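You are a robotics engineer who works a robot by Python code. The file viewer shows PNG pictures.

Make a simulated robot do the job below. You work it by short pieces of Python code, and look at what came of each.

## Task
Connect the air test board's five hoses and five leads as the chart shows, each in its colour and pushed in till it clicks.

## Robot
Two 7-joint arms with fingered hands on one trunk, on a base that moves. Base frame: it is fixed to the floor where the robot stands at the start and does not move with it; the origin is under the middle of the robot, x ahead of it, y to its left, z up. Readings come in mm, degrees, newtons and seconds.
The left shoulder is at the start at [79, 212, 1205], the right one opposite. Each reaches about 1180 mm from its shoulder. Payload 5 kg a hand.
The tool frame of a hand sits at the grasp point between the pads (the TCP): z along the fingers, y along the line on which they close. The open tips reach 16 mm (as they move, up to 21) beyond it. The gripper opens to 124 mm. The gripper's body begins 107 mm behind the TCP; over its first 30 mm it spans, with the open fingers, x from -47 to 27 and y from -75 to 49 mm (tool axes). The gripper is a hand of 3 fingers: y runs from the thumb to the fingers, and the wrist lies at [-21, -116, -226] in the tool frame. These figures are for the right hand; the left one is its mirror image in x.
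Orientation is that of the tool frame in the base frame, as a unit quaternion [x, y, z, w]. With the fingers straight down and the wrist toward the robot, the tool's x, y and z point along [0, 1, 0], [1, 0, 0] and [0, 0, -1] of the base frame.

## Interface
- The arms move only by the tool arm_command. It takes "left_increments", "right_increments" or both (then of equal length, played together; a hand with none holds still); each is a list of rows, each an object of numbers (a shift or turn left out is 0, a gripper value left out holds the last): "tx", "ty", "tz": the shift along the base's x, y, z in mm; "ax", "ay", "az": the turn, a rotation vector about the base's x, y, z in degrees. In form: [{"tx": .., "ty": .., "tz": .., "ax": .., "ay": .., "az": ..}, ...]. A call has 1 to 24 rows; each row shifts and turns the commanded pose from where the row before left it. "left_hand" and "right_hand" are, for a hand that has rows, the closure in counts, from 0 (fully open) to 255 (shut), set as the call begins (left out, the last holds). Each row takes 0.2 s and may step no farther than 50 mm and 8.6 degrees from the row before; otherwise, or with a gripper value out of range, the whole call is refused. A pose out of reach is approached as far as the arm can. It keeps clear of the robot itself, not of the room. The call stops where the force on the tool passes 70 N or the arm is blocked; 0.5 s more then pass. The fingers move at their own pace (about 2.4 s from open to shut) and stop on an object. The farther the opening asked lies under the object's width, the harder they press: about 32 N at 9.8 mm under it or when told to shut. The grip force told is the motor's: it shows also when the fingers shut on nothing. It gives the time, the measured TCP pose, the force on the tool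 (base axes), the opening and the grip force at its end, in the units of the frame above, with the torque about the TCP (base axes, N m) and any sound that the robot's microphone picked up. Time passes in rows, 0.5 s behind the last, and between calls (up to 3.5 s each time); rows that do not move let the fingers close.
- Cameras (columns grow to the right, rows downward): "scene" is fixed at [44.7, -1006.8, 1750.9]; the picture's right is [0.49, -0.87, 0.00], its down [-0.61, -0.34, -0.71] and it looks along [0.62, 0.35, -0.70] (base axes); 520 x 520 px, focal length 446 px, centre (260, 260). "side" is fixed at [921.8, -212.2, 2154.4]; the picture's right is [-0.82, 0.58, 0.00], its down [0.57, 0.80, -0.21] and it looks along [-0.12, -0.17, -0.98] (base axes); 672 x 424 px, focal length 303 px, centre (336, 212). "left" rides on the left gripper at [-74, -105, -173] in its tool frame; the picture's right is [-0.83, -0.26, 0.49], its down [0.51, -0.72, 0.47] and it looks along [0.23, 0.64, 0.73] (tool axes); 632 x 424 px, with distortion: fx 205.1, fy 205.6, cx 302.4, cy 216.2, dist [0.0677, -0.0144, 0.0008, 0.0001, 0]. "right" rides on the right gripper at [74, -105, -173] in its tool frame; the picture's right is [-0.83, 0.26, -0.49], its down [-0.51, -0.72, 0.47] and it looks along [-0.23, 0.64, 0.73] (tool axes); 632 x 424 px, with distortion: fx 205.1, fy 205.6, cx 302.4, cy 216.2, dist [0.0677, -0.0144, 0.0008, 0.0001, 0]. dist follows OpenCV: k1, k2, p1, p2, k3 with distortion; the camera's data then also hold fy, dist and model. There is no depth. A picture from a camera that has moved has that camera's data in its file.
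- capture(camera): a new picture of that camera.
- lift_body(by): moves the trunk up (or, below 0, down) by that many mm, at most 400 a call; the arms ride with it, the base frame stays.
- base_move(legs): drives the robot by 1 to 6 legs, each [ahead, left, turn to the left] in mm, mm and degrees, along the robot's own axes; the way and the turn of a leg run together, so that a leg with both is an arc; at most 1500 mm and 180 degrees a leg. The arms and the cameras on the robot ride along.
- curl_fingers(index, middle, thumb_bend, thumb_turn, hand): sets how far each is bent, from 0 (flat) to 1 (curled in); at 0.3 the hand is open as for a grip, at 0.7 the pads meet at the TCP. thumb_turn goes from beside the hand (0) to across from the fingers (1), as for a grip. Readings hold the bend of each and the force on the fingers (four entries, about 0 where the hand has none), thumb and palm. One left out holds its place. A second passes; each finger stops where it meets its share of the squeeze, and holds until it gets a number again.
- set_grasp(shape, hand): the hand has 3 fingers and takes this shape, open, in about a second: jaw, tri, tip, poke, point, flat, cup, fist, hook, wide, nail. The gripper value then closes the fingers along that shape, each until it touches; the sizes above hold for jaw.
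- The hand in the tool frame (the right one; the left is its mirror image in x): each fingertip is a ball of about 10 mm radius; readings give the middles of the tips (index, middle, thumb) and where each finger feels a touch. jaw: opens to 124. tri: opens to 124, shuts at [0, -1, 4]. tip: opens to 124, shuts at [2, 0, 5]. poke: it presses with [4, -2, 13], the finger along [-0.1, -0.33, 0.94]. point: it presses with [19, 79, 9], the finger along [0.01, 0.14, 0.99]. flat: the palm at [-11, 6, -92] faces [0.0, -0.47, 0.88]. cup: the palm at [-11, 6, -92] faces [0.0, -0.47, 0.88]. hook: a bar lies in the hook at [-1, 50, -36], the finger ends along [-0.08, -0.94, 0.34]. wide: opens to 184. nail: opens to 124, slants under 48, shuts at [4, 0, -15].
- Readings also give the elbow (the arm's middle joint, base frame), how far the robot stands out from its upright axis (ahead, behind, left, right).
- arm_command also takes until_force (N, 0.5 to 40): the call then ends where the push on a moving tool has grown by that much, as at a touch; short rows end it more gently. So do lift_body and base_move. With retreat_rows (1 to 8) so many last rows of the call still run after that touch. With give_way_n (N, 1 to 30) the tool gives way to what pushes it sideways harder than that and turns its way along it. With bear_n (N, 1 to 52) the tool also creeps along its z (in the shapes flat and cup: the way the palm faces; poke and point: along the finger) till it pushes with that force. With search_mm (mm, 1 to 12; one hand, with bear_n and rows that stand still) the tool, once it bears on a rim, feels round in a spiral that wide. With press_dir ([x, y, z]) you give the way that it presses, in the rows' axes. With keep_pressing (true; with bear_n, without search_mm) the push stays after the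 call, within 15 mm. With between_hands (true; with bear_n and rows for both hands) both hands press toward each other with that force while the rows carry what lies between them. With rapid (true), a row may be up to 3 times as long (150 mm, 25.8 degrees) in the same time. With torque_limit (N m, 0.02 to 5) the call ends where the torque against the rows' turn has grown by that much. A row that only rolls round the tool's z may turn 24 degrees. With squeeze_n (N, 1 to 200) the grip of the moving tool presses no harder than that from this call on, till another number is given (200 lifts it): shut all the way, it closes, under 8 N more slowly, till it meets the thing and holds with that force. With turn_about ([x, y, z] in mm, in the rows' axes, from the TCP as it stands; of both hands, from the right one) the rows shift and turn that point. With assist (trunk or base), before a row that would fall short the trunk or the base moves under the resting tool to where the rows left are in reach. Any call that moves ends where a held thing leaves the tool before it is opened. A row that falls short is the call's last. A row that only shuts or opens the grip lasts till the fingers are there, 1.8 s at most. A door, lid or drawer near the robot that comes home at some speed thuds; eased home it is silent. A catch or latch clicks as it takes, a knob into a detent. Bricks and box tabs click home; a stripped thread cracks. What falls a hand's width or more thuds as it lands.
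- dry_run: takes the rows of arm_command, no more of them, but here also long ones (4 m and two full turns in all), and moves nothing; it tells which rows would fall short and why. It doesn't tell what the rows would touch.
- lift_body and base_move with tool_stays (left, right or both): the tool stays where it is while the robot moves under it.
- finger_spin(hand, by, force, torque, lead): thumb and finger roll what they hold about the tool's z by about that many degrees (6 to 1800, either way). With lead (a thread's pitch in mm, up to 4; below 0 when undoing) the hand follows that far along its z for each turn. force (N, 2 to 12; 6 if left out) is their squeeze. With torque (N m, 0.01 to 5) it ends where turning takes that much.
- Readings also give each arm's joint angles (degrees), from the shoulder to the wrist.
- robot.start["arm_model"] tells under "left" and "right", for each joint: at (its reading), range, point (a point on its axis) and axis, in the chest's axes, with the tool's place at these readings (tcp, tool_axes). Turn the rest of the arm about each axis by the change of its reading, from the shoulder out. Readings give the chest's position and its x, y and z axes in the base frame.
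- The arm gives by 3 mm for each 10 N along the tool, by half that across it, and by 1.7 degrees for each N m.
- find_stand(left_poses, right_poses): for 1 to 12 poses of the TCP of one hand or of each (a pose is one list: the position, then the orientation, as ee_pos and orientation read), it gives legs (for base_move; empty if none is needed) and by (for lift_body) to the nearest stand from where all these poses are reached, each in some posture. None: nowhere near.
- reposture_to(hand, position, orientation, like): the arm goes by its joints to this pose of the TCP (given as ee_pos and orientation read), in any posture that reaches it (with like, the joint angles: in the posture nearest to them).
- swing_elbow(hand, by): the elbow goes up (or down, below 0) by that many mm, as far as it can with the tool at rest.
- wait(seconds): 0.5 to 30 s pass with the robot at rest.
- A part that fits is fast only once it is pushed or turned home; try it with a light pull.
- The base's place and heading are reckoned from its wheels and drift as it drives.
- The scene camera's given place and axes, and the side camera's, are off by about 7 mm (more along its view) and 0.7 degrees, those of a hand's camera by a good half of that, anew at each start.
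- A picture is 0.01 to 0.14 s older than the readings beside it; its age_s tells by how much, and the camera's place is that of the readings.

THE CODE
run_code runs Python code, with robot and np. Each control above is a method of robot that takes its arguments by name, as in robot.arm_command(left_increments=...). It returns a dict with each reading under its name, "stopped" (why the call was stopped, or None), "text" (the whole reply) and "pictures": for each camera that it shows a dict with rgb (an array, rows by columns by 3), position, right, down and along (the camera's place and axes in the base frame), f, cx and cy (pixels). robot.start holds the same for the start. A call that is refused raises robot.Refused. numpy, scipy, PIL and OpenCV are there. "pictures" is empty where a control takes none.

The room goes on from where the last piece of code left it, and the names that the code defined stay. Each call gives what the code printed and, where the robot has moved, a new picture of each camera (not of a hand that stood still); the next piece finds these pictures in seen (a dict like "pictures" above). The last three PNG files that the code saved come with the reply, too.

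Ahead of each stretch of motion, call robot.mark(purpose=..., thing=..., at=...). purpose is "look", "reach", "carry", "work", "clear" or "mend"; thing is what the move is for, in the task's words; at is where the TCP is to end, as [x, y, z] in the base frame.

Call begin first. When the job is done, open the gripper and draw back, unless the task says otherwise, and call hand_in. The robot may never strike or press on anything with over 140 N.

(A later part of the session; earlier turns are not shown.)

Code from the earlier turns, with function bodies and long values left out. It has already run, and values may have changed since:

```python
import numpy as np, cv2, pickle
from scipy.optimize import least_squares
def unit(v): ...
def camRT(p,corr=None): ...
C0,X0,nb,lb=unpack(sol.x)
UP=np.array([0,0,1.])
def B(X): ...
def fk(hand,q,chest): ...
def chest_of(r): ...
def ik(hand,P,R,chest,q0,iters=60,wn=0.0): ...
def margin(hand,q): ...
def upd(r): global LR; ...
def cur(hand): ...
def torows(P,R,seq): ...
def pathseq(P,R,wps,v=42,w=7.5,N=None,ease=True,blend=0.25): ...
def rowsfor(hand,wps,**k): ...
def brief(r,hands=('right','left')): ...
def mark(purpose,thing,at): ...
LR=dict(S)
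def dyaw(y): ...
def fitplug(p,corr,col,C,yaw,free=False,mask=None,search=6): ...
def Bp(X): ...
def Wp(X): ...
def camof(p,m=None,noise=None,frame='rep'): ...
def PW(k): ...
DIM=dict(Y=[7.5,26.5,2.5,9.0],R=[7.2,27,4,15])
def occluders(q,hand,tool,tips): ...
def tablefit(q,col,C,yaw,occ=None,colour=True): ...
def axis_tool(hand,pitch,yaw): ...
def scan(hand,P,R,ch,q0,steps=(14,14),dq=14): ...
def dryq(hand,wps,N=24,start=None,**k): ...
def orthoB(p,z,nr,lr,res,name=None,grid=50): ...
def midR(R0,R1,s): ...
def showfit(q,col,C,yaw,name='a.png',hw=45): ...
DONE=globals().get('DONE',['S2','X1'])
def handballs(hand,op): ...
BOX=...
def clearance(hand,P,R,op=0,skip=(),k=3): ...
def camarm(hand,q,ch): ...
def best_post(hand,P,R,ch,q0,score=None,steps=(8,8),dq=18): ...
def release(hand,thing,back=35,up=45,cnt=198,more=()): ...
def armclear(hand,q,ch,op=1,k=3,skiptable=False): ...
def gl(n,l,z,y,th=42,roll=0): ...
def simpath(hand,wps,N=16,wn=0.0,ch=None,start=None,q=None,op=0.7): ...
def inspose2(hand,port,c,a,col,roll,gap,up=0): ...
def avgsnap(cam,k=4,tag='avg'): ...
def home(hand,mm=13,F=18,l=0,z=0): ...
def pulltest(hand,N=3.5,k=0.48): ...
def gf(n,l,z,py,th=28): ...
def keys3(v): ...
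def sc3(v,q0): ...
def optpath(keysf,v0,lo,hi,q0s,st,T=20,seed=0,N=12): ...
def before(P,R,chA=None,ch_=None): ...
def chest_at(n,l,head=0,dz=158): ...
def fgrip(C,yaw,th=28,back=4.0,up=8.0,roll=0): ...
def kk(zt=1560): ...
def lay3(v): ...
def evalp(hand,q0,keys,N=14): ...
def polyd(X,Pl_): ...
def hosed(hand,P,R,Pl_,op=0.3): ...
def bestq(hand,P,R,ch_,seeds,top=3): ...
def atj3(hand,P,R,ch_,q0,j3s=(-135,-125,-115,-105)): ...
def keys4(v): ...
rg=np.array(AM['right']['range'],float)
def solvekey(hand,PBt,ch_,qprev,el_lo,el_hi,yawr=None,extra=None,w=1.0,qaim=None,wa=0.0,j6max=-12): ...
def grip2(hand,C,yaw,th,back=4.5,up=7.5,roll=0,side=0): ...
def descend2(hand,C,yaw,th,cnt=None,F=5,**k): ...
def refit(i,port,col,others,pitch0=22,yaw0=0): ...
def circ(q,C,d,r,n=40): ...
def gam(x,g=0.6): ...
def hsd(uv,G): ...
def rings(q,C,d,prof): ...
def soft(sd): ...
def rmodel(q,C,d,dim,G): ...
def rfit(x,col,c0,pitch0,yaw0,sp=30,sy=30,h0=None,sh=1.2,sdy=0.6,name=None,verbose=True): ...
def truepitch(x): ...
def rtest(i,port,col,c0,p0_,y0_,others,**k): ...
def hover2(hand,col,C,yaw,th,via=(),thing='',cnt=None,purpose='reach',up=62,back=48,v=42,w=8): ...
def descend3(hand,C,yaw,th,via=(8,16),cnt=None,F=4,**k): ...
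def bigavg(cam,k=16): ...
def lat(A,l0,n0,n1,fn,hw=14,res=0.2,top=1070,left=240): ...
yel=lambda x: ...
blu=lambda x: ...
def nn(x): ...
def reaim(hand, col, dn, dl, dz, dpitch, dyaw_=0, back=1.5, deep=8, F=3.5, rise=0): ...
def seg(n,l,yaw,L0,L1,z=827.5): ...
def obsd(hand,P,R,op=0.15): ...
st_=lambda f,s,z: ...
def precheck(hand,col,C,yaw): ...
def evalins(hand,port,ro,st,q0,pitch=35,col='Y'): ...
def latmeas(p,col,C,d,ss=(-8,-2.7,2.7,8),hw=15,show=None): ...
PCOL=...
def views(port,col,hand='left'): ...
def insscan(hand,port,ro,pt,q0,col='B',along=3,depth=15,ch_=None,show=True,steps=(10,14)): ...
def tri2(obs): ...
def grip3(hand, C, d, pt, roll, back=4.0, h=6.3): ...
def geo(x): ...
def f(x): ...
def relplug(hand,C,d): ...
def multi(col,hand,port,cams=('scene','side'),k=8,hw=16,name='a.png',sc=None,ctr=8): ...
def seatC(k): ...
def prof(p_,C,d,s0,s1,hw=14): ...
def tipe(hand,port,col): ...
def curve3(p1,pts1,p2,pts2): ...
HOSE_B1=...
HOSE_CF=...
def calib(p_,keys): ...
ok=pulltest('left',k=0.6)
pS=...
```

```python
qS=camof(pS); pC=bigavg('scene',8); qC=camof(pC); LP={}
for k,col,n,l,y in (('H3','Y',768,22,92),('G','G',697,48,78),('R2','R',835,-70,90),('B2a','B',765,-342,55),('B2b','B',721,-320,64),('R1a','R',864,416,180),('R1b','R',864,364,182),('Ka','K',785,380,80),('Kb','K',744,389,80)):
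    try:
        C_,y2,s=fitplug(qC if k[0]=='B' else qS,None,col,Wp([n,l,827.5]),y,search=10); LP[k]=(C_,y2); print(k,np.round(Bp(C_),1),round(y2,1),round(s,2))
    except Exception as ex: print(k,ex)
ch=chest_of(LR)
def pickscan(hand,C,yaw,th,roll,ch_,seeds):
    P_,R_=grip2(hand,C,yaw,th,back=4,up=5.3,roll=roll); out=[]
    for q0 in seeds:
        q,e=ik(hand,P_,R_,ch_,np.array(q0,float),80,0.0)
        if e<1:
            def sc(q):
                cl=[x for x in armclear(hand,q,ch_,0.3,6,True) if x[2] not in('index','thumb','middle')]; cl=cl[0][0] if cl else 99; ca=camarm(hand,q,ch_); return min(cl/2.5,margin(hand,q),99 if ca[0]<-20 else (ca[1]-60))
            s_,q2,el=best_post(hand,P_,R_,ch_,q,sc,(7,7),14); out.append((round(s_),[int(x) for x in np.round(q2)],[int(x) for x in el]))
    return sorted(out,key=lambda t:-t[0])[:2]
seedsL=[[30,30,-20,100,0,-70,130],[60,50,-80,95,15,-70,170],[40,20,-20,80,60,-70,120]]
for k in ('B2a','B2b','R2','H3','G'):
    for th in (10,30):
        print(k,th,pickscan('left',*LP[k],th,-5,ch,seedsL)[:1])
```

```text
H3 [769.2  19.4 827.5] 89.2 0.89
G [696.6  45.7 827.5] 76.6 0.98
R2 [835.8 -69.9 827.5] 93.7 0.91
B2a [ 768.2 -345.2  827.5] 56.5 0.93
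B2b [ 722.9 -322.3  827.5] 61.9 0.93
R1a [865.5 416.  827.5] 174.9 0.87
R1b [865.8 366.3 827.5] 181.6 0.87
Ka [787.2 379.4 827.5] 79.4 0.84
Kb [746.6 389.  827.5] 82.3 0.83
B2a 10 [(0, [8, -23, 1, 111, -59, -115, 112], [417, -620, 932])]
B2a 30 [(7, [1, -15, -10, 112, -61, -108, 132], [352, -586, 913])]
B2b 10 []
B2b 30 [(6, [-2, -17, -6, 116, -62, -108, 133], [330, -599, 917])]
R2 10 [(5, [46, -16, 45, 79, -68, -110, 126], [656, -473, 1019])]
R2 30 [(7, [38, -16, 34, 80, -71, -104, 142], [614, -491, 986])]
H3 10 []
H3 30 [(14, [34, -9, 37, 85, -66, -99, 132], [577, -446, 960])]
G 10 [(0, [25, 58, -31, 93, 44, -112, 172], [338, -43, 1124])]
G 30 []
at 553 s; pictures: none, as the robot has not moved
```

```python
def nomgrip(hand,pt,along=4,h=7.3,yaw=-2):
    sx=1 if hand=='right' else -1; a_=axis_tool(hand,pt,yaw); e_=unit(np.array([-sx*a_[2],0,sx*a_[0]])); return np.array([sx*4.6,-2.8,-14.6])+a_*along+e_*h,a_
def visible(hand,P_,R_,c_,a_,cam,ss=(-20,-12,-6,0,6,12,16,20,24,28)):
    n_,X,rad=handballs(hand,0.02); X=P_+X@R_.T; out=''
    for s in ss:
        T=P_+R_@(c_+a_*s); v=unit(cam-T); t=(X-T)@v; dd=np.linalg.norm(X-T-t[:,None]*v,axis=1)-rad; dd=dd[t>0].min(); out+='#' if dd>4 else ('+' if dd>0 else '.')
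    return out
camS=camRT(qS)[1]; camC=camRT(qC)[1]
for port,pts in (('X5',(33,)),('CR',(20,30)),('S3',(20,30)),('S4',(20,30)),('A2',(8,)),('B2',(8,)),('COIL',(8,20))):
    for pt in pts:
        for ro in (0,10,20,30):
            c_,a_=nomgrip('right',pt); P_,R_=inspose2('right',port,c_,a_,PCOL[port],ro,-DIM[PCOL[port]][3])
            print(port,pt,ro,'scene',visible('right',P_,R_,c_,a_,camC),'side',visible('right',P_,R_,c_,a_,camS),hosed('right',P_,R_,HOSE_B1,0.02),hosed('right',P_,R_,HOSE_CF,0.02),clearance('right',P_,R_,0.0,skip=(port,),k=2))
```

```text
X5 33 0 scene ..+....... side #+++###### (-25, 'palm') (124, 'palm') [(-4.0, 'B1', 'cam'), (0.7, 'X4', 'thumb')]
X5 33 10 scene .......... side #+++###### (2, 'palm') (111, 'palm') [(1.0, 'B1', 'cam'), (7.7, 'hub', 'index')]
X5 33 20 scene .......... side ....+##### (31, 'palm') (100, 'palm') [(7.7, 'hub', 'index'), (15.3, 'X4', 'thumb')]
X5 33 30 scene .........+ side ....+##### (61, 'palm') (91, 'palm') [(7.7, 'hub', 'index'), (22.7, 'X4', 'thumb')]
CR 20 0 scene .......... side ..++###### (12, 'thumb') (137, 'index') [(6.2, 'sol', 'cam'), (7.3, 'clamp', 'index')]
CR 20 10 scene .......... side ...+###### (25, 'thumb') (130, 'index') [(7.3, 'clamp', 'index'), (21.4, 'sol', 'cam')]
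CR 20 20 scene .......... side ....++.... (40, 'thumb') (124, 'index') [(7.3, 'clamp', 'index'), (22.9, 'valves', 'thumb')]
CR 20 30 scene .......... side ....+##### (56, 'thumb') (114, 'palm') [(7.3, 'clamp', 'index'), (22.1, 'valves', 'thumb')]
CR 30 0 scene .......... side ++++###### (14, 'thumb') (137, 'index') [(7.2, 'clamp', 'index'), (20.7, 'B1', 'thumb')]
CR 30 10 scene .......... side #+++###### (25, 'thumb') (130, 'index') [(7.2, 'clamp', 'index'), (27.9, 'B1', 'thumb')]
CR 30 20 scene .......... side .......+## (39, 'thumb') (125, 'index') [(7.2, 'clamp', 'index'), (31.0, 'valves', 'thumb')]
CR 30 30 scene .......... side ....+##### (54, 'thumb') (117, 'palm') [(7.2, 'clamp', 'index'), (28.5, 'valves', 'thumb')]
S3 20 0 scene ......+... side ..++###### (60, 'palm') (76, 'index') [(6.5, 'sol', 'cam'), (7.8, 'clamp', 'index')]
S3 20 10 scene .......... side ...++##+++ (89, 'palm') (67, 'index') [(7.8, 'clamp', 'index'), (21.6, 'sol', 'cam')]
S3 20 20 scene .......... side ....+##+++ (105, 'thumb') (60, 'index') [(7.8, 'clamp', 'index'), (23.4, 'valves', 'thumb')]
S3 20 30 scene .......... side ....+##### (121, 'thumb') (55, 'index') [(7.8, 'clamp', 'index'), (22.5, 'valves', 'thumb')]
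S3 30 0 scene .......... side #+++###### (60, 'palm') (75, 'index') [(7.7, 'clamp', 'index'), (29.4, 'sol', 'cam')]
S3 30 10 scene .......... side ++.++##### (85, 'palm') (67, 'index') [(7.7, 'clamp', 'index'), (33.8, 'valves', 'thumb')]
S3 30 20 scene .......... side ....++#### (104, 'thumb') (61, 'index') [(7.7, 'clamp', 'index'), (31.4, 'valves', 'thumb')]
S3 30 30 scene .......... side ....+##### (119, 'thumb') (56, 'index') [(7.7, 'clamp', 'index'), (29.0, 'valves', 'thumb')]
S4 20 0 scene ......++.. side .+++###### (111, 'palm') (19, 'index') [(6.5, 'sol', 'cam'), (7.8, 'clamp', 'index')]
S4 20 10 scene .......... side ....+..... (144, 'palm') (11, 'index') [(5.8, 'CF', 'index'), (7.8, 'clamp', 'index')]
S4 20 20 scene .......... side ....+##### (175, 'thumb') (1, 'index') [(-3.6, 'CF', 'index'), (7.8, 'clamp', 'index')]
S4 20 30 scene .......... side ....+##### (188, 'thumb') (-9, 'index') [(-13.7, 'CF', 'index'), (7.8, 'clamp', 'index')]
S4 30 0 scene .......... side #+++###### (111, 'palm') (19, 'index') [(7.7, 'clamp', 'index'), (13.6, 'CF', 'index')]
S4 30 10 scene .......... side ......++## (140, 'palm') (10, 'index') [(5.2, 'CF', 'index'), (7.7, 'clamp', 'index')]
S4 30 20 scene .......... side ....+##### (170, 'palm') (1, 'index') [(-4.3, 'CF', 'index'), (7.7, 'clamp', 'index')]
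S4 30 30 scene .......... side ....+##### (188, 'thumb') (-10, 'index') [(-14.4, 'CF', 'index'), (7.7, 'clamp', 'index')]
A2 8 0 scene +......... side .......+## (8, 'thumb') (210, 'index') [(2.7, 'B1', 'thumb'), (5.3, 'valves', 'thumb')]
A2 8 10 scene +.....++++ side .......+## (15, 'thumb') (199, 'index') [(5.3, 'valves', 'thumb'), (10.2, 'B1', 'thumb')]
A2 8 20 scene +......... side ......++## (23, 'thumb') (190, 'index') [(5.3, 'valves', 'thumb'), (14.2, 'sol', 'index')]
A2 8 30 scene +......... side .....+#### (30, 'thumb') (182, 'index') [(5.3, 'valves', 'thumb'), (13.6, 'sol', 'index')]
B2 8 0 scene +......+.. side .......+## (52, 'thumb') (171, 'index') [(5.3, 'valves', 'thumb'), (17.7, 'sol', 'index')]
B2 8 10 scene +......+++ side ......+### (58, 'thumb') (162, 'index') [(5.3, 'valves', 'thumb'), (16.7, 'sol', 'thumb')]
B2 8 20 scene +......... side ......+### (64, 'thumb') (151, 'index') [(5.3, 'valves', 'thumb'), (15.8, 'sol', 'thumb')]
B2 8 30 scene +......... side .....+#### (72, 'thumb') (142, 'index') [(5.3, 'valves', 'thumb'), (14.9, 'sol', 'thumb')]
COIL 8 0 scene #......+++ side .......+## (110, 'thumb') (129, 'index') [(5.8, 'valves', 'thumb'), (18.5, 'sol', 'thumb')]
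COIL 8 10 scene +.......++ side ......+### (116, 'thumb') (123, 'index') [(5.8, 'valves', 'thumb'), (17.2, 'sol', 'thumb')]
COIL 8 20 scene +......... side ......+### (122, 'thumb') (116, 'index') [(5.8, 'valves', 'thumb'), (16.3, 'sol', 'thumb')]
COIL 8 30 scene +......... side .....+#### (128, 'thumb') (105, 'index') [(5.8, 'valves', 'thumb'), (15.6, 'sol', 'thumb')]
COIL 20 0 scene .......... side ..++###### (110, 'thumb') (129, 'index') [(7.8, 'valves', 'index'), (24.9, 'sol', 'thumb')]
COIL 20 10 scene .......... side ....+++... (115, 'thumb') (123, 'index') [(7.8, 'valves', 'index'), (22.3, 'sol', 'thumb')]
COIL 20 20 scene .......... side ....+##### (121, 'thumb') (116, 'index') [(7.8, 'valves', 'index'), (20.3, 'sol', 'thumb')]
COIL 20 30 scene .......... side ....+##### (128, 'thumb') (105, 'index') [(7.8, 'valves', 'index'), (18.2, 'sol', 'thumb')]
at 553 s; pictures: none, as the robot has not moved
```

```python
LLs=(220,450,0); chL=chest_at(*LLs)
camL=np.array([-74,-105,-173.]); RcL=np.array([[-0.83,-0.26,0.49],[0.51,-0.72,0.47],[0.23,0.64,0.73]])
def obsfit(camB_,tgts,ch_,seeds,hand='left',uv=(0.55,0.0)):
    out=[]; T=np.array([PW(k)-10*nb for k in tgts]); sx=np.array([1,1,1.]) if hand=='left' else np.array([-1,1,1.])
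    def f(q):
        p,Rt,pts,axs=fk(hand,q,ch_); cam=p+Rt@(camL*sx); cc=((T-cam)@Rt*sx)@RcL.T; x=cc[:,0]/np.maximum(cc[:,2],20); y=cc[:,1]/np.maximum(cc[:,2],20)
        cl=armclear(hand,q,ch_,0.2,1,False)[0][0]; ca=camarm(hand,q,ch_)
        return np.r_[(Bp(cam)-camB_)/[8,20,12],np.maximum(0,0.22-x)*30,np.maximum(0,x-1.1)*10,np.maximum(0,np.abs(y)-0.75)*20,np.maximum(0,rg[:,0]+28-q)/4,np.maximum(0,q-rg[:,1]+28)/4,max(0,55-cl)/6,max(0,min(ca[0]+30,80-ca[1]))/6,(q-q0)/200]
    for q0 in seeds:
        q0=np.array(q0,float); o=least_squares(f,q0,x_scale=10,max_nfev=60,diff_step=None); q=o.x; p,Rt,pts,axs=fk(hand,q,ch_); out.append((round(o.cost,2),q))
        print(round(o.cost,2),np.round(q),'TCP',np.round(Bp(p)),'cam',np.round(Bp(p+Rt@(camL*sx))),'x',np.round(B(Rt[:,0]),1),'z',np.round(B(Rt[:,2]),1),'el',np.round(Bp(pts[3])),'wr',np.round(Bp(pts[5])),armclear(hand,q,ch_,0.2,1),camarm(hand,q,ch_))
    return sorted(out,key=lambda t:t[0])
oo=obsfit(np.array([1012,330,1230.]),('X5','S4','A2','COIL'),chL,[[60,10,-20,70,0,-50,0],[60,20,-60,70,60,-50,-60],[60,10,-20,70,-60,-50,-60],[60,10,-20,70,90,-50,-100],[80,30,-80,70,0,-50,0],[60,10,-20,70,60,-50,60]])
```

```text
50.1 [ 78.   5. -58.  50.  67. -36.  -9.] TCP [1181.  265. 1118.] cam [1011.  332. 1233.] x [ 0.7  0.7 -0.1] z [ 0.3 -0.3 -0.9] el [ 685.  668. 1228.] wr [1054.  425. 1269.] [(-4, 'plate', 'thumb')] (-7, 107)
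0.03 [ 83.   5. -65.  56.  85. -23. -76.] TCP [1182.  198. 1238.] cam [1012.  330. 1230.] x [0.6 0.2 0.8] z [ 0.8 -0.3 -0.5] el [ 695.  666. 1265.] wr [1024.  376. 1329.] [(78, 'plate', 'thumb')] (6, 107)
3369.9 [ 106.  -35.  -48.   15.  -90. -110.    4.] TCP [ 905.  278. 1677.] cam [ 965.  145. 1519.] x [-0.8 -0.4  0.5] z [-0.4  0.9  0.2] el [ 596.  360. 1451.] wr [ 905.   58. 1550.] [(338, 'wall', 'index')] (28, 104)
0.03 [  78.    5.  -58.   61.   99.  -23. -107.] TCP [1151.  173. 1280.] cam [1012.  330. 1230.] x [0.4 0.1 0.9] z [ 0.9 -0.4 -0.3] el [ 686.  668. 1234.] wr [1006.  377. 1329.] [(98, 'plate', 'cam')] (1, 108)
0.06 [ 95.  10. -92.  62.   5.  11.  14.] TCP [1143.  168. 1286.] cam [1012.  330. 1230.] x [0.3 0.1 0.9] z [ 0.9 -0.5 -0.2] el [ 705.  704. 1352.] wr [1003.  376. 1329.] [(97, 'plate', 'cam')] (-35, 102)
82.36 [ 60.   5. -45.  65.  66. -50.  65.] TCP [1046.  196. 1066.] cam [1012.  331. 1230.] x [-0.4  0.4 -0.8] z [-0.2 -0.9 -0.3] el [ 623.  671. 1102.] wr [ 980.  417. 1171.] [(-22, 'plate', 'palm')] (-84, 67)
at 553 s; pictures: none, as the robot has not moved
```

```python
ch=chest_of(LR); QOBS=oo[2][1] if abs(oo[2][1][4])<30 else oo[0][1]; print(np.round(QOBS))
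for q_ in ([70,45,-80,110,10,-50,80],[65,40,-70,115,10,-45,80],[70,30,-70,110,10,-35,60],[60,25,-55,110,10,-30,60]):
    for c_ in (ch,chL):
        p_,R_,pts,axs=fk('left',np.array(q_,float),c_); print(q_,np.round(Bp(p_)),'wr',np.round(Bp(pts[5])),'el',np.round(Bp(pts[3])),'z',np.round(B(R_[:,2]),1),'y',np.round(B(R_[:,1]),1))
print(BOX.keys(), BOX['wall'])
pR=avgsnap('right',4); q=camof(pR); oc=occluders(q,'right',cur('right'),LR['right_fingertips'])
for k,n,l in (('Y4b',1202,-486),('Y4a',1243,-474)):
    C_,y2,s=fitplug(q,None,'Y',Wp([n,l,827.5]),105,search=10); C_,y2,s=tablefit(q,'Y',C_,y2,oc,colour=False); LP[k]=(C_,y2); print(k,np.round(Bp(C_),1),round(y2,1),round(s))
    C_,y2,s=fitplug(qS,None,'Y',Wp([n,l,827.5]),105,search=10); print('   side',np.round(Bp(C_),1),round(y2,1),round(s,2))
orthoB(pR,827.5,(1080,1340),(-800,-400),0.5,'a.png')
print(LR['right_joint angles'],Bp(cur('right')[0]),np.round(B(cur('right')[1].T),2))
```

```text
[ 95.  10. -92.  62.   5.  11.  14.]
[70, 45, -80, 110, 10, -50, 80] [1087. -411. 1029.] wr [ 881. -374. 1173.] el [ 565.  -66. 1209.] z [ 0.5 -0.1 -0.9] y [0.9 0.1 0.4]
[70, 45, -80, 110, 10, -50, 80] [ 967.  501. 1035.] wr [ 777.  590. 1178.] el [ 553.  971. 1212.] z [ 0.4 -0.2 -0.9] y [ 0.9 -0.1  0.5]
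[65, 40, -70, 115, 10, -45, 80] [1079. -525. 1115.] wr [ 868. -429. 1219.] el [ 581.  -94. 1173.] z [ 0.5 -0.4 -0.8] y [0.8 0.1 0.5]
[65, 40, -70, 115, 10, -45, 80] [ 929.  393. 1120.] wr [ 750.  541. 1224.] el [ 562.  940. 1176.] z [ 0.4 -0.5 -0.8] y [ 0.8 -0.2  0.5]
[70, 30, -70, 110, 10, -35, 60] [1112. -637. 1194.] wr [ 910. -500. 1264.] el [ 653. -149. 1182.] z [ 0.6 -0.4 -0.7] y [ 0.6 -0.3  0.7]
[70, 30, -70, 110, 10, -35, 60] [ 930.  275. 1199.] wr [ 771.  461. 1269.] el [ 616.  868. 1186.] z [ 0.5 -0.5 -0.7] y [ 0.5 -0.4  0.7]
[60, 25, -55, 110, 10, -30, 60] [1116. -646. 1264.] wr [ 913. -494. 1283.] el [ 640. -188. 1115.] z [ 0.7 -0.6 -0.5] y [ 0.6 -0.1  0.8]
[60, 25, -55, 110, 10, -30, 60] [ 932.  266. 1270.] wr [ 776.  466. 1287.] el [ 594.  833. 1119.] z [ 0.5 -0.7 -0.5] y [ 0.5 -0.2  0.8]
dict_keys(['plate', 'valves', 'sol', 'reg', 'knob', 'pusher', 'clamp', 'hub', 'pad2', 'table', 'wall']) ((1325, 1400), (-942, 900), (700, 1700))
Y4b [1203.9 -486.4  827.5] 106.0 69
   side [1202.9 -493.1  827.5] 97.1 0.81
Y4a [1244.7 -475.6  827.5] 100.3 75
   side [1242.4 -478.1  827.5] 106.1 0.92
[114.0, 56.8, -106.2, 104.1, 78.9, -20.5, 81.2] [1158.08 -576.49 1308.1 ] [[-0.19  0.58  0.8 ]
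 [ 0.98  0.16  0.11]
 [-0.06  0.8  -0.6 ]]
at 553 s; pictures: a.png
```

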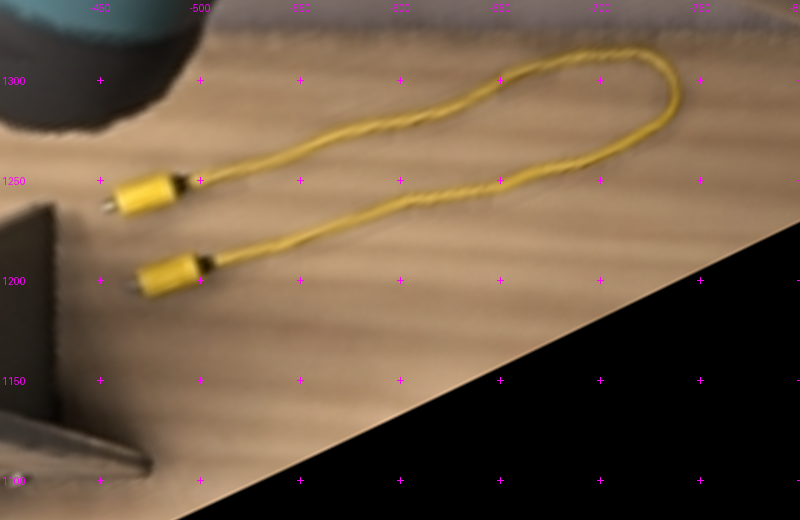

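```python
C4,y4=LP['Y4b']; q0=np.array(LR['right_joint angles'])
for th in (30,36):
  for yaw in (108,114):
    for ro in (0,6):
        Pg,Rg=grip2('right',C4,yaw,th,back=3.5,up=5.5,roll=ro); Ph=Pg+UP*55-dyaw(yaw)*40
        print(th,yaw,ro,'index dz',np.round(B(Rg[:,1])[2],2)); o=simpath('right',[(Ph,Rg),(Pg,Rg)],N=10,op=0.2); print('   ',camarm('right',o[-1][2],ch),armclear('right',o[-1][2],ch,0.2,3,True),round(margin('right',o[-1][2])))
```

```text
30 108 0 index dz 0.0
  worst ((37, 'wall', 'palm'), array([1215., -513.,  860.]), array([  91.,   29., -123.,   70.,   77.,   -8.,   66.]), np.float64(0.0), array([ 911., -949., 1301.]))
  end ((39, 'chart', 'fore210'), array([1206., -486.,  818.]), array([  86.,   26., -120.,   65.,   70.,   -8.,   71.]), np.float64(0.0), array([ 908., -923., 1262.])) max err 0.0
    (-48, 96) [(40, 'wall', 'palm'), (41, 'chart', 'fore210'), (54, 'plate', 'cam')] 27
30 108 6 index dz -0.1
  worst ((29, 'wall', 'palm'), array([1213., -514.,  860.]), array([  87.,   30., -114.,   67.,   97.,  -18.,   44.]), np.float64(0.0), array([ 907., -953., 1279.]))
  end ((38, 'wall', 'palm'), array([1204., -486.,  818.]), array([  84.,   25., -115.,   62.,   96.,  -16.,   45.]), np.float64(0.0), array([ 906., -919., 1252.])) max err 0.0
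    (-49, 95) [(40, 'plate', 'cam'), (41, 'wall', 'palm'), (43, 'chart', 'fore210')] 32
30 114 0 index dz 0.0
  worst ((29, 'wall', 'palm'), array([1217., -512.,  860.]), array([  83.,   31., -108.,   66.,  103.,  -16.,   26.]), np.float64(0.0), array([ 899., -964., 1255.]))
  end ((38, 'chart', 'fore210'), array([1206., -485.,  818.]), array([  81.,   27., -109.,   62.,  102.,  -13.,   27.]), np.float64(0.0), array([ 897., -933., 1230.])) max err 0.0
    (-41, 100) [(39, 'wall', 'palm'), (40, 'chart', 'fore210'), (56, 'plate', 'thumb')] 38
30 114 6 index dz -0.1
  worst ((22, 'wall', 'palm'), array([1216., -513.,  860.]), array([  83.,   30., -106.,   62.,  107.,  -24.,   24.]), np.float64(0.0), array([ 901., -952., 1252.]))
  end ((34, 'wall', 'palm'), array([1204., -486.,  818.]), array([  80.,   26., -106.,   59.,  107.,  -22.,   23.]), np.float64(0.0), array([ 898., -922., 1226.])) max err 0.0
    (-40, 100) [(38, 'wall', 'palm'), (45, 'chart', 'fore210'), (50, 'table', 'palm')] 41
36 108 0 index dz 0.0
  worst ((32, 'chart', 'fore210'), array([1206., -484.,  818.]), array([  81.,   28., -113.,   64.,  101.,   -7.,   38.]), np.float64(0.0), array([ 898., -939., 1234.]))
  end ((32, 'chart', 'fore210'), array([1206., -484.,  818.]), array([  81.,   28., -113.,   64.,  101.,   -7.,   38.]), np.float64(0.0), array([ 898., -939., 1234.])) max err 0.0
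    (-41, 99) [(29, 'chart', 'fore210'), (40, 'table', 'palm'), (49, 'plate', 'thumb')] 34
36 108 6 index dz -0.1
  worst ((28, 'wall', 'palm'), array([1213., -512.,  860.]), array([  82.,   32., -106.,   65.,  105.,  -18.,   33.]), np.float64(0.0), array([ 896., -968., 1248.]))
  end ((36, 'wall', 'palm'), array([1204., -485.,  818.]), array([  79.,   27., -106.,   61.,  106.,  -16.,   32.]), np.float64(0.0), array([ 894., -936., 1220.])) max err 0.0
    (-44, 98) [(36, 'chart', 'fore210'), (39, 'wall', 'palm'), (45, 'plate', 'thumb')] 41
36 114 0 index dz 0.0
  worst ((9, 'chart', 'fore'), array([1205., -484.,  818.]), array([ 73.,  28., -96.,  59., 111., -17.,  11.]), np.float64(0.0), array([ 879., -946., 1188.]))
  end ((9, 'chart', 'fore'), array([1205., -484.,  818.]), array([ 73.,  28., -96.,  59., 111., -17.,  11.]), np.float64(0.0), array([ 879., -946., 1188.])) max err 0.0
    (-33, 102) [(5, 'chart', 'fore'), (40, 'wall', 'palm'), (43, 'table', 'palm')] 51
36 114 6 index dz -0.1
  worst ((18, 'chart', 'fore'), array([1204., -485.,  818.]), array([ 75.,  27., -97.,  56., 114., -24.,  13.]), np.float64(0.0), array([ 886., -932., 1197.]))
  end ((18, 'chart', 'fore'), array([1204., -485.,  818.]), array([ 75.,  27., -97.,  56., 114., -24.,  13.]), np.float64(0.0), array([ 886., -932., 1197.])) max err 0.0
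    (-33, 102) [(18, 'chart', 'fore'), (27, 'wall', 'palm'), (46, 'table', 'palm')] 50
at 553 s; pictures: none, as the robot has not moved
```

```python
Pg,Rg=grip2('right',C4,109,35,back=3.5,up=5.5,roll=1)
qg=np.array([84,27,-117,64,88,-10,50.]); qg,e=ik('right',Pg,Rg,ch,qg,60,0.0); print(np.round(qg),armclear('right',qg,ch,0.2,3,True))
K=[qg]
for PBt,lo,hi in (((1195,-515,960),12,25),((1170,-570,1250),42,55),((1120,-570,1500),55,65),((1030,-500,1650),55,68),((900,-410,1660),55,68)):
    K.append(solvekey('right',np.array(PBt,float),ch,K[-1],lo,hi,w=1.0))
print('at LL')
p_,R_,pts,axs=fk('right',K[-1],chL); print(np.round(Bp(p_)))
c_,a_=nomgrip('right',32); PX,RX=inspose2('right','X5',c_,a_,'Y',20,20)
qX,e=ik('right',PX,RX,chL,np.array([58,52,-59,65,39,-63,121.]),60,0.0)
for k,x,el in scan('right',PX,RX,chL,qX,(6,8),14)[::2]: print(np.round(el),np.round(x),round(margin('right',x)),camarm('right',x,chL),armclear('right',x,chL,0.0,3,True)[1:])
```

```text
[  80.   28. -109.   63.  101.  -10.   35.] [(33, 'chart', 'fore210'), (41, 'wall', 'palm'), (49, 'table', 'palm')]
[1195. -515.  960.] [  87.   39. -105.   78.  104.  -13.   35.] plug el 12 yaw 110 elbow [  888. -1028.  1291.] wrist [1142. -712. 1113.] [(50, 'wall', 'palm')] (-44, 98)
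[1170. -570. 1250.] [ 92.  57. -91.  98. 119. -12.  46.] plug el 42 yaw 100 elbow [  825. -1154.  1345.] wrist [1099. -809. 1303.] [(78, 'wall', 'palm')] (-47, 97)
[1120. -570. 1500.] [100.  60. -80. 104. 125. -12.  51.] plug el 55 yaw 114 elbow [  811. -1172.  1391.] wrist [1060. -816. 1481.] [(125, 'wall', 'palm')] (-48, 96)
[1030. -500. 1650.] [107.  52. -74. 104. 126. -12.  52.] plug el 55 yaw 138 elbow [  843. -1123.  1434.] wrist [1014. -748. 1598.] [(201, 'wall', 'palm')] (-49, 96)
[ 900. -410. 1660.] [108.  44. -73. 110. 129. -12.  54.] plug el 55 yaw 151 elbow [  874. -1062.  1451.] wrist [ 945. -656. 1611.] [(305, 'wall', 'fore160')] (-49, 96)
at LL
[ 783.  551. 1665.]
[ 459.   36. 1006.] [ 35.  24.  11.  72.   3. -75.  90.] 40 (-104, 25) [(52, 'valves', 'cam'), (57, 'clamp', 'thumb')]
[ 436.  -41. 1043.] [ 35.  36.  -6.  72.  16. -73. 103.] 42 (-107, 5) [(52, 'valves', 'cam'), (57, 'clamp', 'thumb')]
[ 430. -101. 1099.] [ 39.  46. -25.  72.  28. -68. 115.] 47 (-106, 20) [(52, 'valves', 'cam'), (57, 'clamp', 'thumb')]
[ 438. -138. 1159.] [ 47.  54. -46.  72.  37. -63. 125.] 47 (-101, 38) [(52, 'valves', 'cam'), (57, 'clamp', 'thumb')]
[ 453. -156. 1214.] [ 59.  59. -67.  72.  45. -57. 132.] 40 (-94, 51) [(52, 'valves', 'cam'), (57, 'clamp', 'thumb')]
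[ 472. -162. 1263.] [ 73.  60. -89.  72.  51. -52. 139.] 33 (-88, 62) [(52, 'valves', 'cam'), (57, 'clamp', 'thumb')]
[ 495. -157. 1309.] [  87.   59. -111.   72.   57.  -45.  145.] 27 (-80, 72) [(52, 'valves', 'cam'), (57, 'clamp', 'thumb')]
at 553 s; pictures: none, as the robot has not moved
```

```python
wL=[gl(905,-160,1005,-8,31),gl(830,-165,1130,-30,28),gl(810,-110,1230,-55,25)]
P,R=cur('left'); o=simpath('left',wL,N=8,op=0.2)
for x,(p_,r_) in zip(o,pathseq(P,R,wL,N=8,ease=False)): print(x[0],x[1],x[2],x[4],hosed('left',p_,r_,HOSE_CF,0.2),hosed('left',p_,r_,HOSE_B1,0.2))
Ph=Pg+UP*55-dyaw(109)*36-nb*10
wR=[(Wp([1185,-560,1060]),midR(cur('right')[1],Rg,0.7)),(Ph,Rg)]
o=simpath('right',wR+[(Pg,Rg)],N=12,op=0.2)
for x in o: print(x)
print(dryq('left',wL),dryq('right',wR+[(Pg,Rg)]))
def play2(wL,wR,N,**k):
    rl=torows(*cur('left'),pathseq(*cur('left'),wL,N=N)); rr=torows(*cur('right'),pathseq(*cur('right'),wR,N=N))
    r=upd(robot.arm_command(left_increments=rl,right_increments=rr,**k)); brief(r); return r
print(len(rowsfor('left',wL,v=40,w=7)),len(rowsfor('right',wR,v=40,w=7)))
```

```text
worst ((102, 'clamp', 'index'), array([ 940., -125.,  952.]), array([ 64.,  61., -80., 113.,  19., -84., 144.]), np.float64(0.0), array([ 442.,   -7., 1233.]))
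  end ((234, 'sol', 'index'), array([ 810., -110., 1230.]), array([ 81.,  93., -67., 125.,  75., -55.,  66.]), np.float64(0.0), array([ 218.,   12., 1386.])) max err 0.0
(102, 'clamp', 'index') [ 940. -125.  952.] [ 64.  61. -80. 113.  19. -84. 144.] [ 442.   -7. 1233.] (154, 'thumb') (21, 'index')
(124, 'clamp', 'index') [ 916. -149.  989.] [ 65.  65. -79. 120.  21. -84. 142.] [ 418.    4. 1254.] (147, 'thumb') (42, 'index')
(146, 'valves', 'index') [ 890. -161. 1031.] [ 67.  70. -78. 127.  25. -81. 136.] [ 384.   15. 1282.] (168, 'thumb') (73, 'index')
(168, 'valves', 'index') [ 864. -163. 1074.] [ 70.  77. -76. 131.  30. -76. 128.] [ 341.   23. 1315.] (208, 'thumb') (107, 'index')
(189, 'valves', 'index') [ 838. -163. 1118.] [ 73.  83. -74. 134.  38. -70. 117.] [ 297.   24. 1344.] (254, 'thumb') (144, 'index')
(203, 'valves', 'index') [ 824. -150. 1158.] [ 76.  88. -72. 134.  48. -63. 103.] [ 257.   20. 1367.] (300, 'thumb') (169, 'index')
(217, 'valves', 'index') [ 817. -130. 1194.] [ 79.  92. -69. 130.  61. -57.  85.] [ 231.   16. 1379.] (342, 'thumb') (192, 'index')
(234, 'sol', 'index') [ 810. -110. 1230.] [ 81.  93. -67. 125.  75. -55.  66.] [ 218.   12. 1386.] (383, 'index') (220, 'index')
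  worst ((32, 'chart', 'fore210'), array([1205., -484.,  818.]), array([  80.,   28., -109.,   63.,  100.,  -11.,   35.]), np.float64(0.0), array([ 894., -941., 1225.]))
  end ((32, 'chart', 'fore210'), array([1205., -484.,  818.]), array([  80.,   28., -109.,   63.,  100.,  -11.,   35.]), np.float64(0.0), array([ 894., -941., 1225.])) max err 0.0
((96, 'wall', 'palm'), array([1163., -574., 1266.]), array([ 112.,   56., -108.,  103.,   78.,  -19.,   79.]), np.float64(0.0), array([  826., -1147.,  1435.]))
((90, 'wall', 'palm'), array([1167., -571., 1224.]), array([ 110.,   54., -109.,  101.,   79.,  -18.,   77.]), np.float64(0.0), array([  835., -1137.,  1425.]))
((83, 'wall', 'palm'), array([1172., -568., 1183.]), array([ 108.,   52., -111.,   99.,   79.,  -17.,   74.]), np.float64(0.0), array([  844., -1125.,  1416.]))
((77, 'wall', 'palm'), array([1176., -565., 1141.]), array([ 106.,   50., -112.,   97.,   80.,  -16.,   70.]), np.float64(0.0), array([  854., -1111.,  1405.]))
((71, 'wall', 'palm'), array([1181., -563., 1099.]), array([ 104.,   48., -114.,   94.,   82.,  -15.,   67.]), np.float64(0.0), array([  864., -1096.,  1393.]))
((65, 'wall', 'palm'), array([1185., -558., 1057.]), array([ 101.,   46., -115.,   91.,   84.,  -14.,   63.]), np.float64(0.0), array([  873., -1079.,  1380.]))
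((59, 'wall', 'palm'), array([1190., -550., 1016.]), array([  99.,   43., -116.,   87.,   85.,  -12.,   61.]), np.float64(0.0), array([  883., -1058.,  1363.]))
((54, 'wall', 'palm'), array([1195., -541.,  975.]), array([  96.,   40., -116.,   83.,   87.,  -11.,   58.]), np.float64(0.0), array([  891., -1037.,  1343.]))
((48, 'wall', 'palm'), array([1200., -532.,  934.]), array([  92.,   38., -116.,   79.,   91.,  -10.,   52.]), np.float64(0.0), array([  897., -1014.,  1320.]))
((42, 'wall', 'palm'), array([1205., -522.,  893.]), array([  88.,   35., -114.,   73.,   96.,  -11.,   44.]), np.float64(0.0), array([ 899., -993., 1289.]))
((40, 'wall', 'palm'), array([1206., -506.,  854.]), array([  84.,   32., -111.,   68.,   98.,  -11.,   39.]), np.float64(0.0), array([ 898., -969., 1257.]))
((32, 'chart', 'fore210'), array([1205., -484.,  818.]), array([  80.,   28., -109.,   63.,  100.,  -11.,   35.]), np.float64(0.0), array([ 894., -941., 1225.]))
every row is in reach every row is in reach
12 13
at 553 s; pictures: scene, side
```

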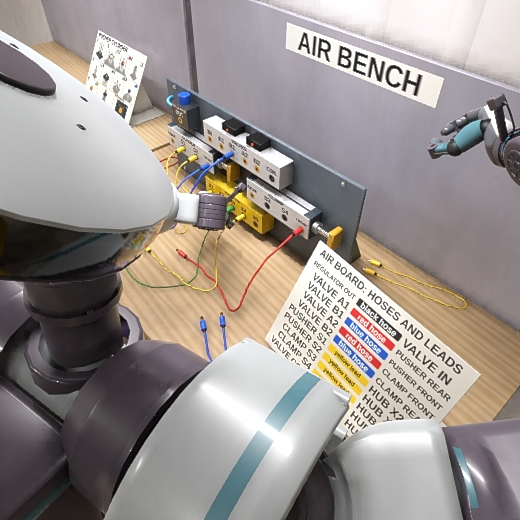

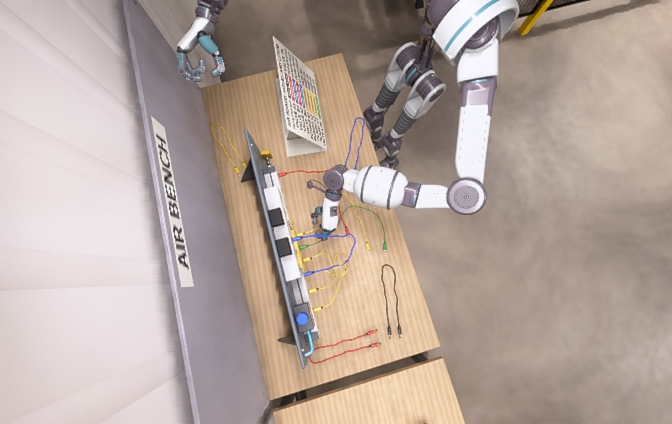

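```python
wL=[gl(925,-165,985,-8,31),gl(875,-190,1110,-30,28),gl(875,-170,1230,-60,25)]
o=simpath('left',wL,N=8,op=0.2)
Ph=Pg+UP*65-dyaw(109)*36-nb*10; wR=[(Wp([1185,-560,1060]),midR(cur('right')[1],Rg,0.7)),(Ph,Rg)]
mark('reach','yellow lead for HUB X5 and CLAMP S3',Pg)
r=play2(wL,wR,16,right_hand=203)
print(armclear('right',np.array(LR['right_joint angles']),chest_of(LR),0.2,3,True))
p=avgsnap('right',2,'hover'); q=camof(p); oc=occluders(q,'right',cur('right'),LR['right_fingertips'])
C,y_,s=fitplug(q,None,'Y',C4,106,search=10); C,y_,s=tablefit(q,'Y',C,y_,oc,colour=False); print('plug',Bp(C),round(y_,1),round(s)); showfit(q,'Y',C,y_)
```

```text
worst ((97, 'clamp', 'index'), array([ 945., -132.,  949.]), array([ 64.,  61., -80., 113.,  18., -84., 144.]), np.float64(0.0), array([ 447.,   -9., 1230.]))
  end ((175, 'sol', 'index'), array([ 875., -170., 1230.]), array([ 85.,  82., -69., 123.,  72., -59.,  68.]), np.float64(0.0), array([ 307.,   26., 1364.])) max err 0.0
stopped: None | t 556.8
  right B [1220.19 -521.48  884.9 ] F [0.09 0.04 0.1 ] open 24.5 grip 0.0 q [86.5, 34.0, -111.4, 71.6, 96.1, -12.6, 42.1] el [ 912. -990. 1278.]
  left B [ 888.65 -174.65 1231.7 ] F [-0.33  0.3  -0.3 ] open 23.9 grip 0.0 q [82.8, 82.0, -66.6, 123.1, 71.6, -59.3, 68.7] el [ 319.   23. 1362.]
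   ["left joints allow a turn about the tool's z of: [220.0, -120.0]", "right joints allow a turn about the tool's z of: [0.0, 0.0]"]
[(39, 'wall', 'palm'), (62, 'chart', 'fore160'), (77, 'plate', 'thumb')]
plug [1203.31 -485.34  827.5 ] 110.8 133
at 557 s; pictures: scene, right, left, side, a.png
```

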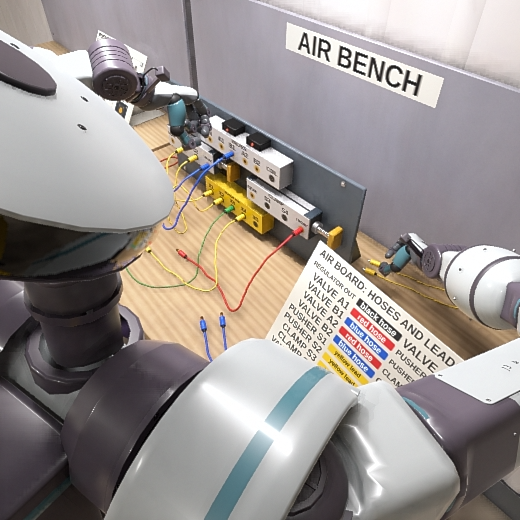

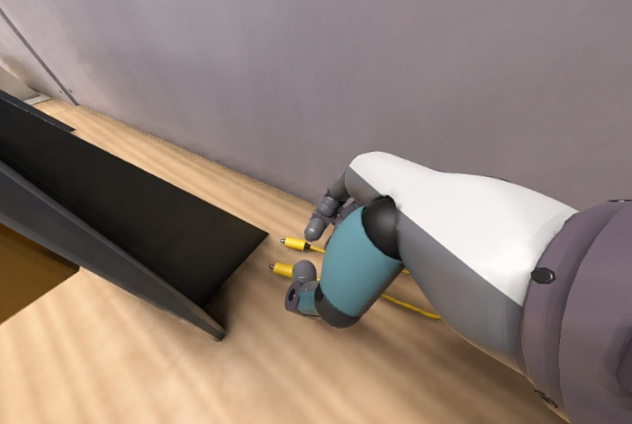

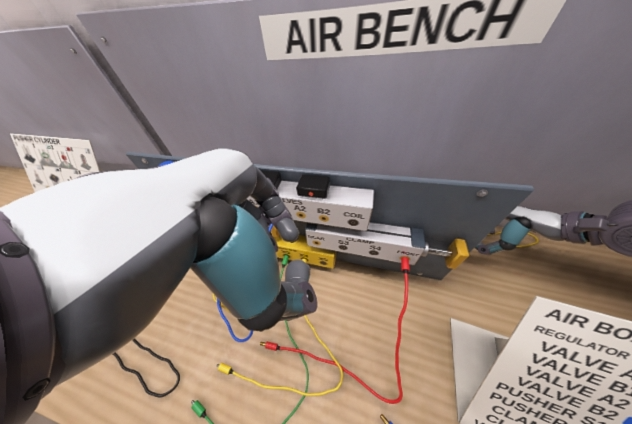

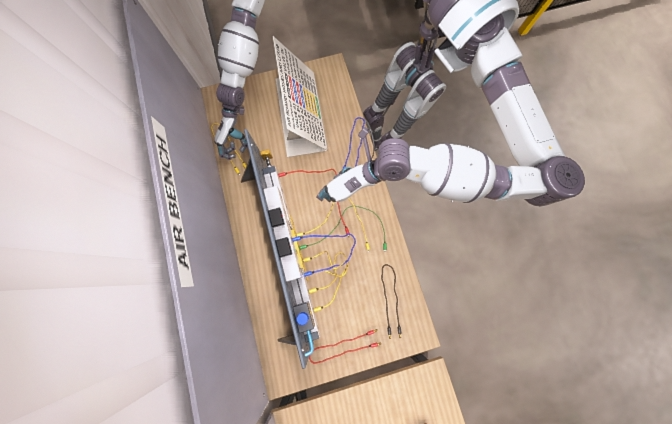

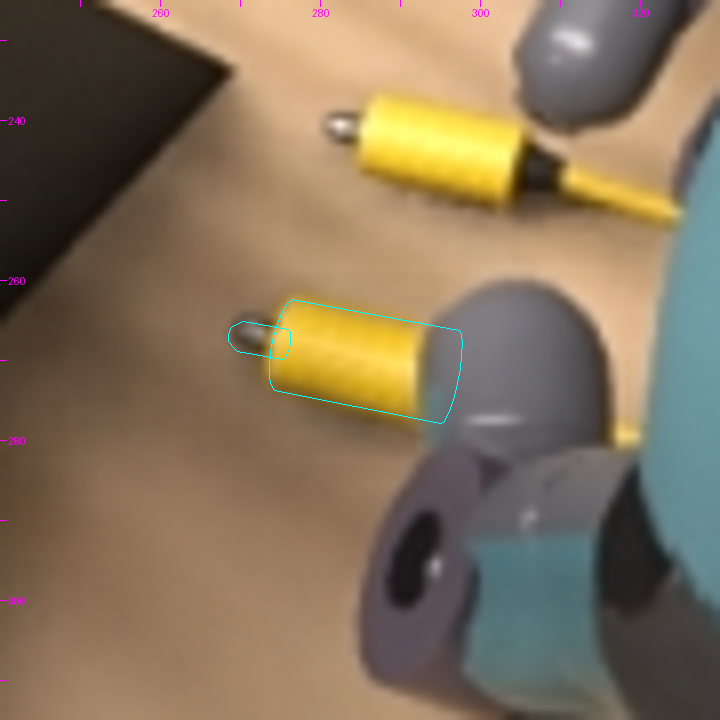

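```python
C4=C; COL='Y'
Pg,Rg=grip2('right',C4,108.5,35,back=3.5,up=5.6,roll=0,side=1.2); o=simpath('right',[(Pg,Rg)],N=6,op=0.2)
if o[-1][0][0]>24:
    C2,y2=descend3('right',C4,108.5,35,via=(7,17),cnt=208,back=3.5,up=5.6,roll=0,side=1.2); relplug('right',C2,dyaw(y2))
    print(armclear('right',np.array(LR['right_joint angles']),chest_of(LR),0.2,3,True))
```

```text
worst ((31, 'chart', 'fore210'), array([1204., -484.,  819.]), array([  81.,   28., -112.,   64.,   95.,   -8.,   42.]), np.float64(0.0), array([ 897., -940., 1233.]))
  end ((31, 'chart', 'fore210'), array([1204., -484.,  819.]), array([  81.,   28., -112.,   64.,   95.,   -8.,   42.]), np.float64(0.0), array([ 897., -940., 1233.])) max err 0.0
stopped: stopped in row 8 (right hand): the force on the tool changed by as much as was asked; the commanded pose now lies on the row's line, as far along as the tool got | t 560.4
  right B [1219.01 -490.96  827.4 ] F [-1.07 -0.29  2.5 ] open 24.3 grip 0.0 q [81.2, 28.7, -110.9, 64.7, 94.9, -8.2, 41.6] el [ 911. -950. 1235.]
   ['right_touch: [[-3.0, 40.1, -14.0], -, -]', "right joints allow a turn about the tool's z of: [0.0, 0.0]", "stopped in row 8 (right hand): the force on the tool changed by as much as was asked; the commanded pose now lies on the row's line, as far along as the tool got"]
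  off [ 1.84 -3.18  8.89] tips [[1226.8, -484.2, 841.7], [1215.3, -529.3, 866.9], [1185.5, -500.4, 842.4]] ff [2.1, 0.0, 0.0, 0.0, 0.0, 0.0]
  plug [1202.9 -485.   827.5] 110.1 balls: behind 8.0 left -0.6 up 14.5
  along 8.0 h 14.6 dy -0.8 pitch 35.1
[(34, 'chart', 'fore210'), (43, 'wall', 'palm'), (54, 'plate', 'thumb')]
at 560 s; pictures: scene, right, side, a.png
```

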